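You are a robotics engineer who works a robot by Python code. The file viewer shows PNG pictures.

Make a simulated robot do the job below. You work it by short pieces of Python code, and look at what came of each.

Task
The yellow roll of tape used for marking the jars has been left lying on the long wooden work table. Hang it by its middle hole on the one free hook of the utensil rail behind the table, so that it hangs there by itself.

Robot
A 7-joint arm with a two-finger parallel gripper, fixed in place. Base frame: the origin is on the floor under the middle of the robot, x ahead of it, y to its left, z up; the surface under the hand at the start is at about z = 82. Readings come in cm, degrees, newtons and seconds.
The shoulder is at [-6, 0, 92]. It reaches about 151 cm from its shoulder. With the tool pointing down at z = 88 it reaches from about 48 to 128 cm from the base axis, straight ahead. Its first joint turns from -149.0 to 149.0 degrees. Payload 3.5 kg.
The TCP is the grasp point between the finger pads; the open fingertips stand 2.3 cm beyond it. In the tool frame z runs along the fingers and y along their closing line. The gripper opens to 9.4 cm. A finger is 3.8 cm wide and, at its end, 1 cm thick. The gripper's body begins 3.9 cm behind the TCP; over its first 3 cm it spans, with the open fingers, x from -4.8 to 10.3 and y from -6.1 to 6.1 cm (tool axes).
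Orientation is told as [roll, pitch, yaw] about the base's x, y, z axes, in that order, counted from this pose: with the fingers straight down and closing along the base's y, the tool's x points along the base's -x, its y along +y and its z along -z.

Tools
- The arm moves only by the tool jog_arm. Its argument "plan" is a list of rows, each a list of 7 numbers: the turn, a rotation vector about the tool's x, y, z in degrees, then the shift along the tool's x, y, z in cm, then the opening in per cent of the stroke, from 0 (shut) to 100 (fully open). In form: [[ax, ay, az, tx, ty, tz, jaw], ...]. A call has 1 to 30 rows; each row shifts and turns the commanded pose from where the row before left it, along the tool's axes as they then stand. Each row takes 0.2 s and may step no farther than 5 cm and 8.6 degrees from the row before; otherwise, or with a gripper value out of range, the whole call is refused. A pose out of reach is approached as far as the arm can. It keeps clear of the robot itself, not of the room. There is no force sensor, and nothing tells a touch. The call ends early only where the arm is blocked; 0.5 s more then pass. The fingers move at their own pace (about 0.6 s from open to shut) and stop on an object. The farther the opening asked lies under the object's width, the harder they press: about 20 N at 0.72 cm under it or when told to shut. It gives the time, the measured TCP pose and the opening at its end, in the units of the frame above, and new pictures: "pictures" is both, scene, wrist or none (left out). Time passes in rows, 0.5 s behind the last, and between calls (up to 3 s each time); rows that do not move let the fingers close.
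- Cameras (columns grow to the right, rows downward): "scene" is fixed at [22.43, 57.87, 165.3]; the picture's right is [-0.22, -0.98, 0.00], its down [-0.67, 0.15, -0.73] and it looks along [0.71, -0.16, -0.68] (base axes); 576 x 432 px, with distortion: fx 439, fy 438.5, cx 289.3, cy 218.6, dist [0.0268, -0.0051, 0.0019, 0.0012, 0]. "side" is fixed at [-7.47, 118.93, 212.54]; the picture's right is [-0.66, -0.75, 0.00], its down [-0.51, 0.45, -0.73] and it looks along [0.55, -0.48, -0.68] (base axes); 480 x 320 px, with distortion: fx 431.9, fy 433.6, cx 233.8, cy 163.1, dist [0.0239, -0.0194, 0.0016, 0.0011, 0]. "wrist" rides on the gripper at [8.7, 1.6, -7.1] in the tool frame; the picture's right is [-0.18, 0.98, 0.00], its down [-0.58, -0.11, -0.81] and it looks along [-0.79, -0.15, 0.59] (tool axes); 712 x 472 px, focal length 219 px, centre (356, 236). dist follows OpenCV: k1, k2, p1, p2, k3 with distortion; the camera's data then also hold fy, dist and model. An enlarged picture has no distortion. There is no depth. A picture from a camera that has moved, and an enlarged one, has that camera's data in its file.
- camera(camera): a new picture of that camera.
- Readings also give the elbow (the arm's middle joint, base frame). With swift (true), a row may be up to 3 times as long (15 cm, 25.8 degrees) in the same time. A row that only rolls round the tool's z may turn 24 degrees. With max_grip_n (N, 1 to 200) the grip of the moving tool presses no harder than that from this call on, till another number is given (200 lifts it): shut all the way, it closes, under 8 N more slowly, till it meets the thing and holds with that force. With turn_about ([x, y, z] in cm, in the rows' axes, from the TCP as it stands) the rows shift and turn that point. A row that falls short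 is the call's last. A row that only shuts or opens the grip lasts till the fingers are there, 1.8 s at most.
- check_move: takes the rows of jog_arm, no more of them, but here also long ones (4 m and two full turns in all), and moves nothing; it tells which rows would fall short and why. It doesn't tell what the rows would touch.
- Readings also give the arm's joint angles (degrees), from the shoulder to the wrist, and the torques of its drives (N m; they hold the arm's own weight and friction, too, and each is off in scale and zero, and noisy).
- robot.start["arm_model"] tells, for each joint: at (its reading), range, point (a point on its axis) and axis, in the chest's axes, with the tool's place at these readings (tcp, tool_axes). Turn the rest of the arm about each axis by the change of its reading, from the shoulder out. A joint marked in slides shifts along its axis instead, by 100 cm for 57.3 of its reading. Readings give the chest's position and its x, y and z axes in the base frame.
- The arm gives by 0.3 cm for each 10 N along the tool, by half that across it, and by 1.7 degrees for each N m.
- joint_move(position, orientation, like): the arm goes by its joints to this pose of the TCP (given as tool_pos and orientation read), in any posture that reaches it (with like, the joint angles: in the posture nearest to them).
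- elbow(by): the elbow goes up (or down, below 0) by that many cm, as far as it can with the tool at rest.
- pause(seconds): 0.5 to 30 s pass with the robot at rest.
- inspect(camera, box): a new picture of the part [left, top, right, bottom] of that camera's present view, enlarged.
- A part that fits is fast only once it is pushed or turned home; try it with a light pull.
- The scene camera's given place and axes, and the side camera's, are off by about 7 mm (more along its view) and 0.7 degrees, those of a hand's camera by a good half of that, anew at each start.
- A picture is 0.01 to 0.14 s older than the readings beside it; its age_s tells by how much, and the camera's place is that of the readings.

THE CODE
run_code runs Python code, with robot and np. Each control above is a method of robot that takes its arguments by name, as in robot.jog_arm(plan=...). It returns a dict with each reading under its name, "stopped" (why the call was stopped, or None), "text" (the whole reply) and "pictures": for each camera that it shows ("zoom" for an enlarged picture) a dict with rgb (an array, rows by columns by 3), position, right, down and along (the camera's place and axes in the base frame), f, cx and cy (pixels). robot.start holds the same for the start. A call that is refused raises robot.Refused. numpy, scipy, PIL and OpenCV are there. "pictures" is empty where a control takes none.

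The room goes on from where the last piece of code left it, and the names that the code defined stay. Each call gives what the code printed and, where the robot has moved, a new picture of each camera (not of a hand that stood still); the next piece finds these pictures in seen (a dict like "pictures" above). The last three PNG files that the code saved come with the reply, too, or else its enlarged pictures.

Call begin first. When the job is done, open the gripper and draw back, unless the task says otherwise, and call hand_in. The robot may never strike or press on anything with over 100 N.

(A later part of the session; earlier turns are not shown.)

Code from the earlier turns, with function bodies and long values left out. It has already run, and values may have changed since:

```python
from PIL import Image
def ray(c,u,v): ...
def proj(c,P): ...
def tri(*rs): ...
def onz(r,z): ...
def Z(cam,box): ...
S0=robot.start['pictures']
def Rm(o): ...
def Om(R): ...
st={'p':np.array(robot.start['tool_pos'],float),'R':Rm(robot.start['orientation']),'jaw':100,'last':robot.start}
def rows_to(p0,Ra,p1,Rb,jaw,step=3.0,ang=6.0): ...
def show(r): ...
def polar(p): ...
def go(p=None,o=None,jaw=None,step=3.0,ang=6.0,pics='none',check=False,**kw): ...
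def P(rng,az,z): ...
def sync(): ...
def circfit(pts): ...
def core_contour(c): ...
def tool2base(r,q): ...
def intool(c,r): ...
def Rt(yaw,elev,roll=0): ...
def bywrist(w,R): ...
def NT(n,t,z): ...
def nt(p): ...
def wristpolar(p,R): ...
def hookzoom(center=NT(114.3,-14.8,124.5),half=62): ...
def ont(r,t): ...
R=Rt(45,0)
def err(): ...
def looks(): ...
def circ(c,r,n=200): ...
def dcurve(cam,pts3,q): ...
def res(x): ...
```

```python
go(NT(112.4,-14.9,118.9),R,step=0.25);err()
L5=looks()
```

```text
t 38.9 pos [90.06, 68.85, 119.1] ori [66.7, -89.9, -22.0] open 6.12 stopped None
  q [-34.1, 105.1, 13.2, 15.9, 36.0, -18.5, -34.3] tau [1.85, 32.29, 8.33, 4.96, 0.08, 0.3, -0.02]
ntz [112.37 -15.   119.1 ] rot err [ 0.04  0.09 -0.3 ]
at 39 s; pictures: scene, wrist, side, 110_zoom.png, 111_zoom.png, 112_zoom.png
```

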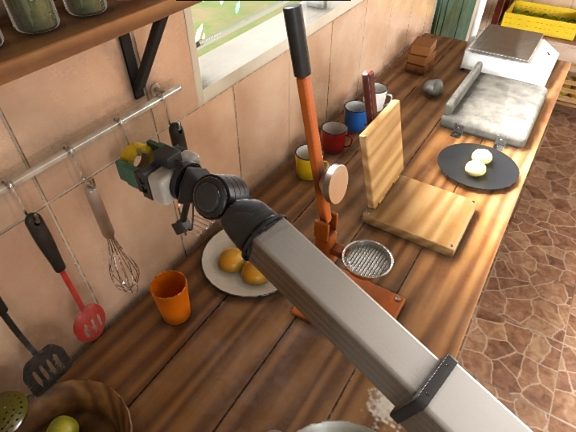

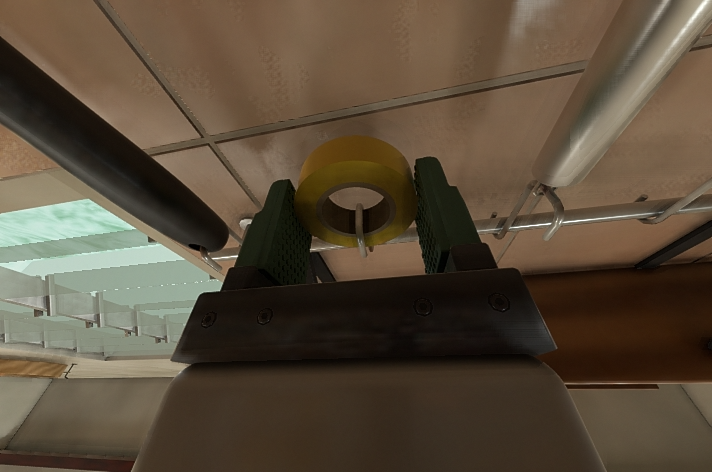

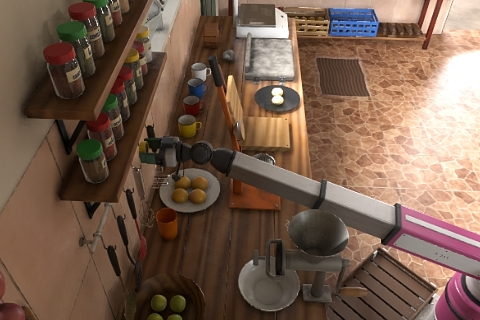

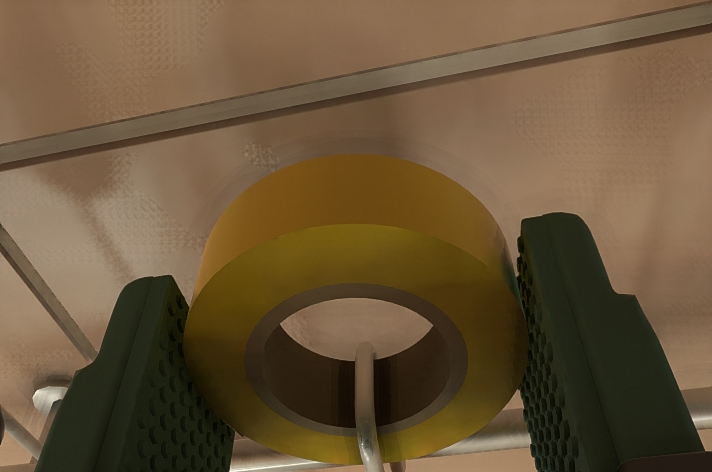

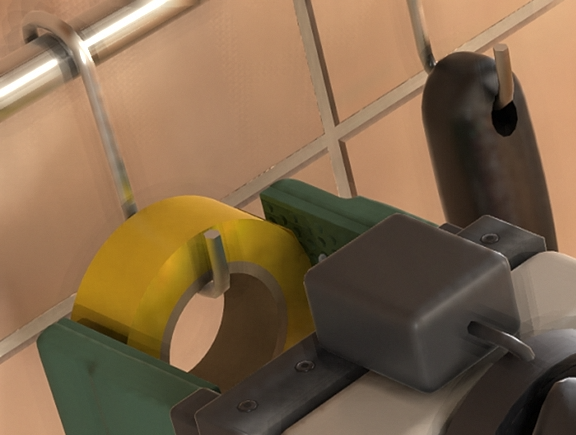

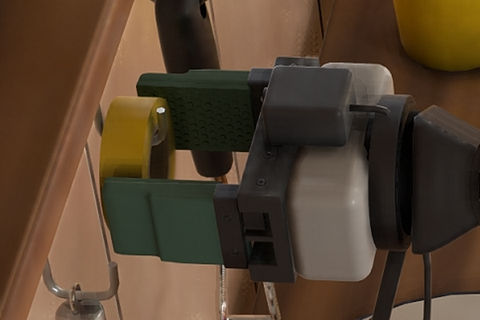

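```python
r=robot.jog_arm(plan=[[0,0,0,0,0,0,j] for j in (68,72,76,80,84,84)]);show(r);st['last']=r;st['jaw']=84
robot.pause(seconds=1)
L6=looks()
```

```text
t 40.3 pos [90.01, 68.97, 119.03] ori [152.0, -89.9, -107.3] open 7.94 stopped None
  q [-34.1, 105.0, 13.2, 15.9, 36.3, -18.2, -34.8] tau [2.87, 37.6, 10.48, 6.59, 0.05, 0.84, 0.08]
at 41 s; pictures: scene, wrist, side, 116_zoom.png, 117_zoom.png, 118_zoom.png
```

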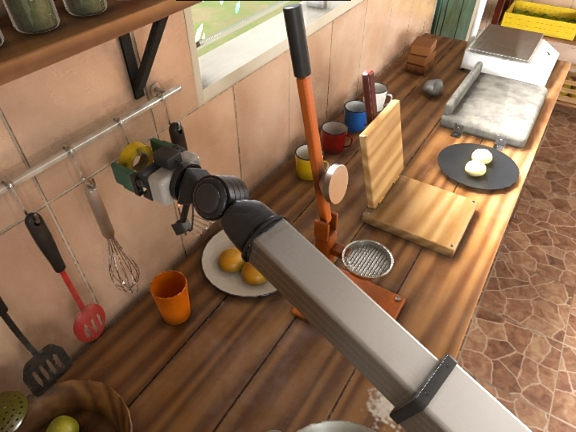

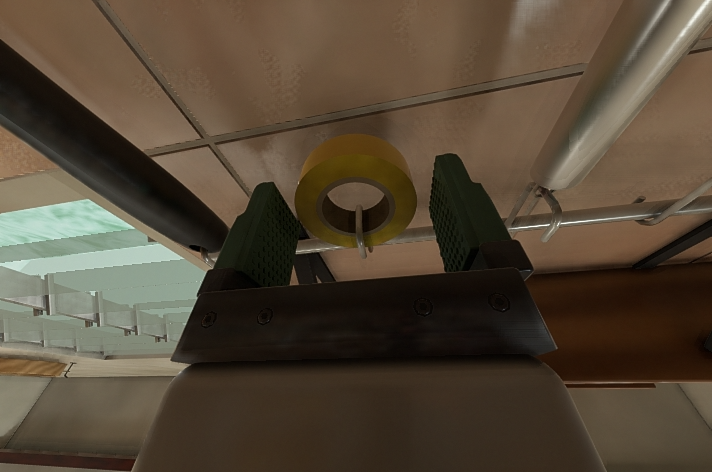

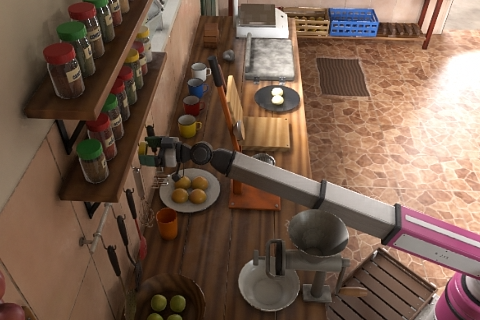

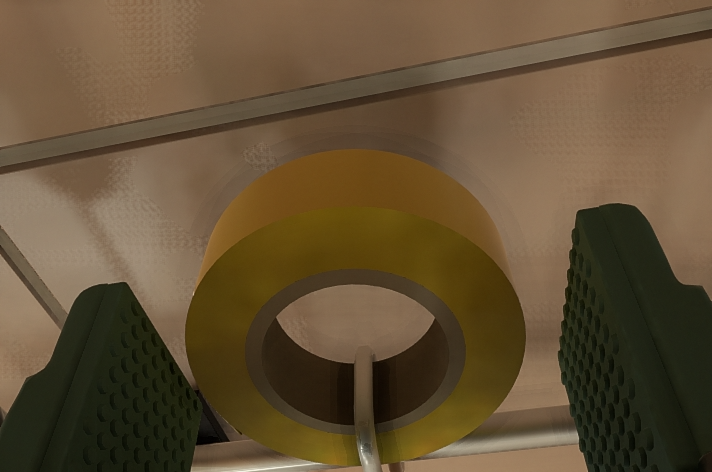

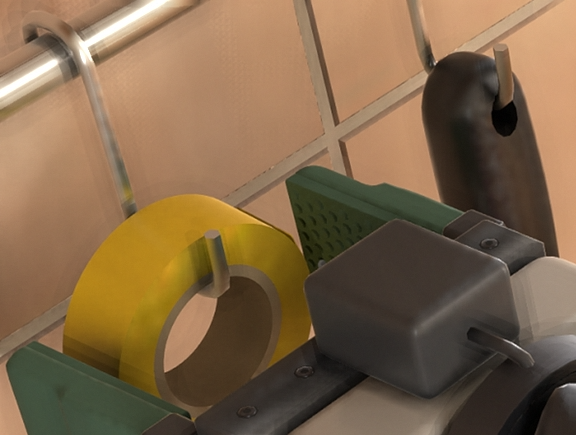

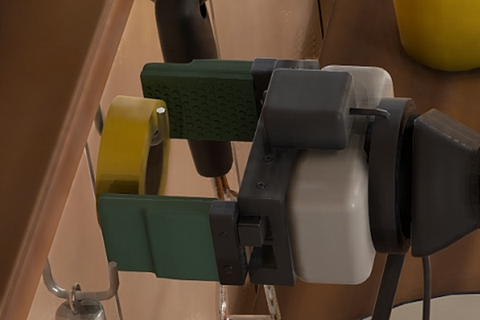

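```python
go(NT(105,-14.9,118.9),R,step=1.0)
go(NT(93,-13.5,118),R,jaw=100,step=2.0)
robot.pause(seconds=5)
a=Z('scene',[90,105,200,190]);b=Z('side',[120,130,186,174])
now=robot.camera(camera='scene')['pictures']['scene']['rgb']
Image.fromarray(a['rgb']).save('f1.png');Image.fromarray(b['rgb']).save('f2.png')
Image.fromarray(np.hstack([S0['scene']['rgb'],now,np.clip(np.abs(now.astype(int)-S0['scene']['rgb'])*3,0,255).astype(np.uint8)])).save('cmp.png')
```

```text
t 43.4 pos [84.67, 63.71, 118.99] ori [141.0, -89.9, -96.1] open 7.94 stopped None
  q [-33.2, 106.1, 11.2, 13.8, 36.5, -19.7, -34.7] tau [3.28, 34.48, 10.85, 6.76, 0.24, 1.0, 0.02]
t 45.3 pos [75.09, 56.2, 118.14] ori [156.7, -89.9, -111.9] open 9.4 stopped None
  q [-32.5, 107.8, 7.8, 10.4, 35.6, -21.4, -33.6] tau [2.74, 29.86, 11.8, 8.66, 0.23, 0.96, -0.04]
at 50 s; pictures: scene, wrist, side, f1.png, f2.png, cmp.png
```

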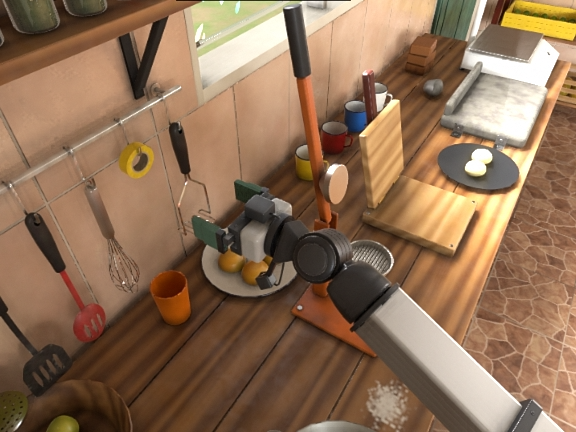

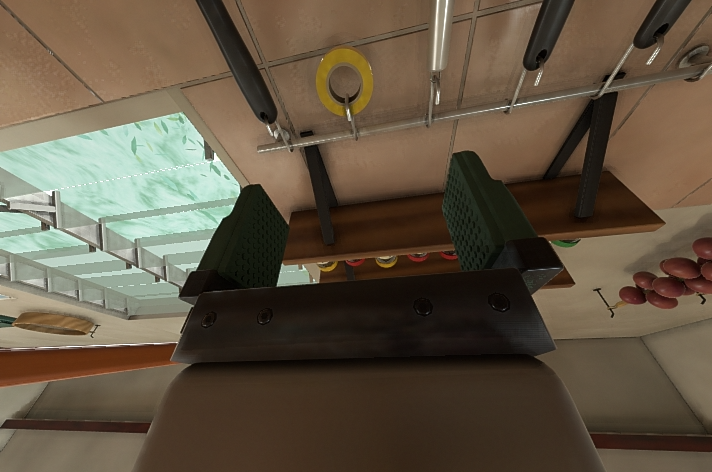

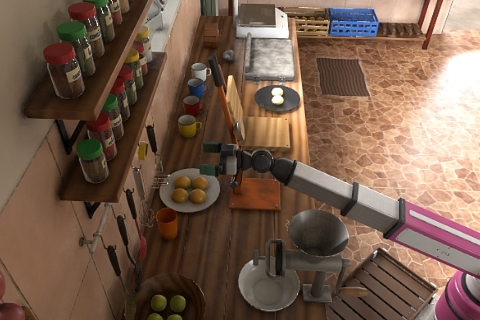

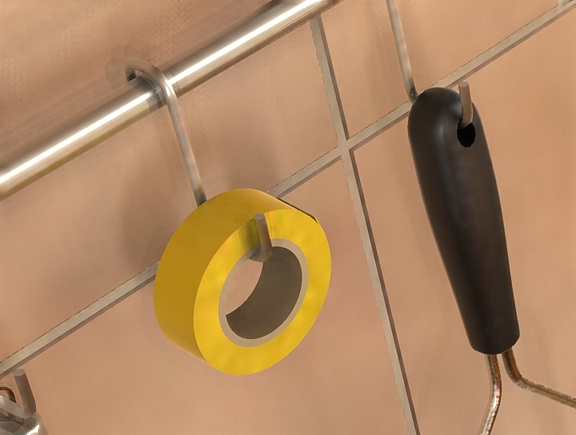

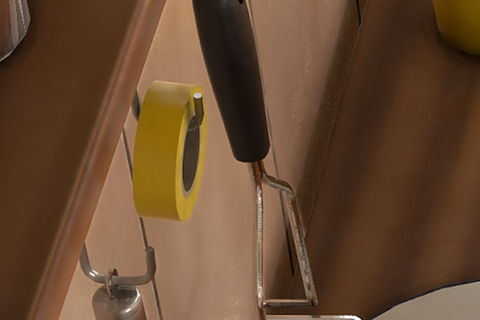

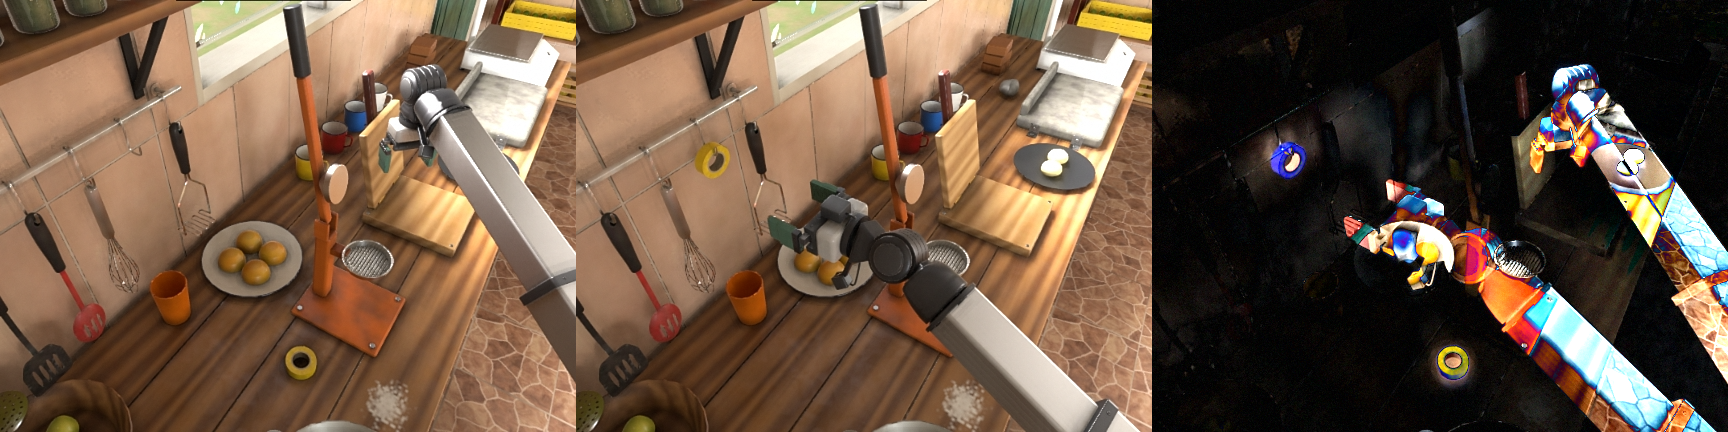

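Request:
hand_in()

```text
Handed in.
```

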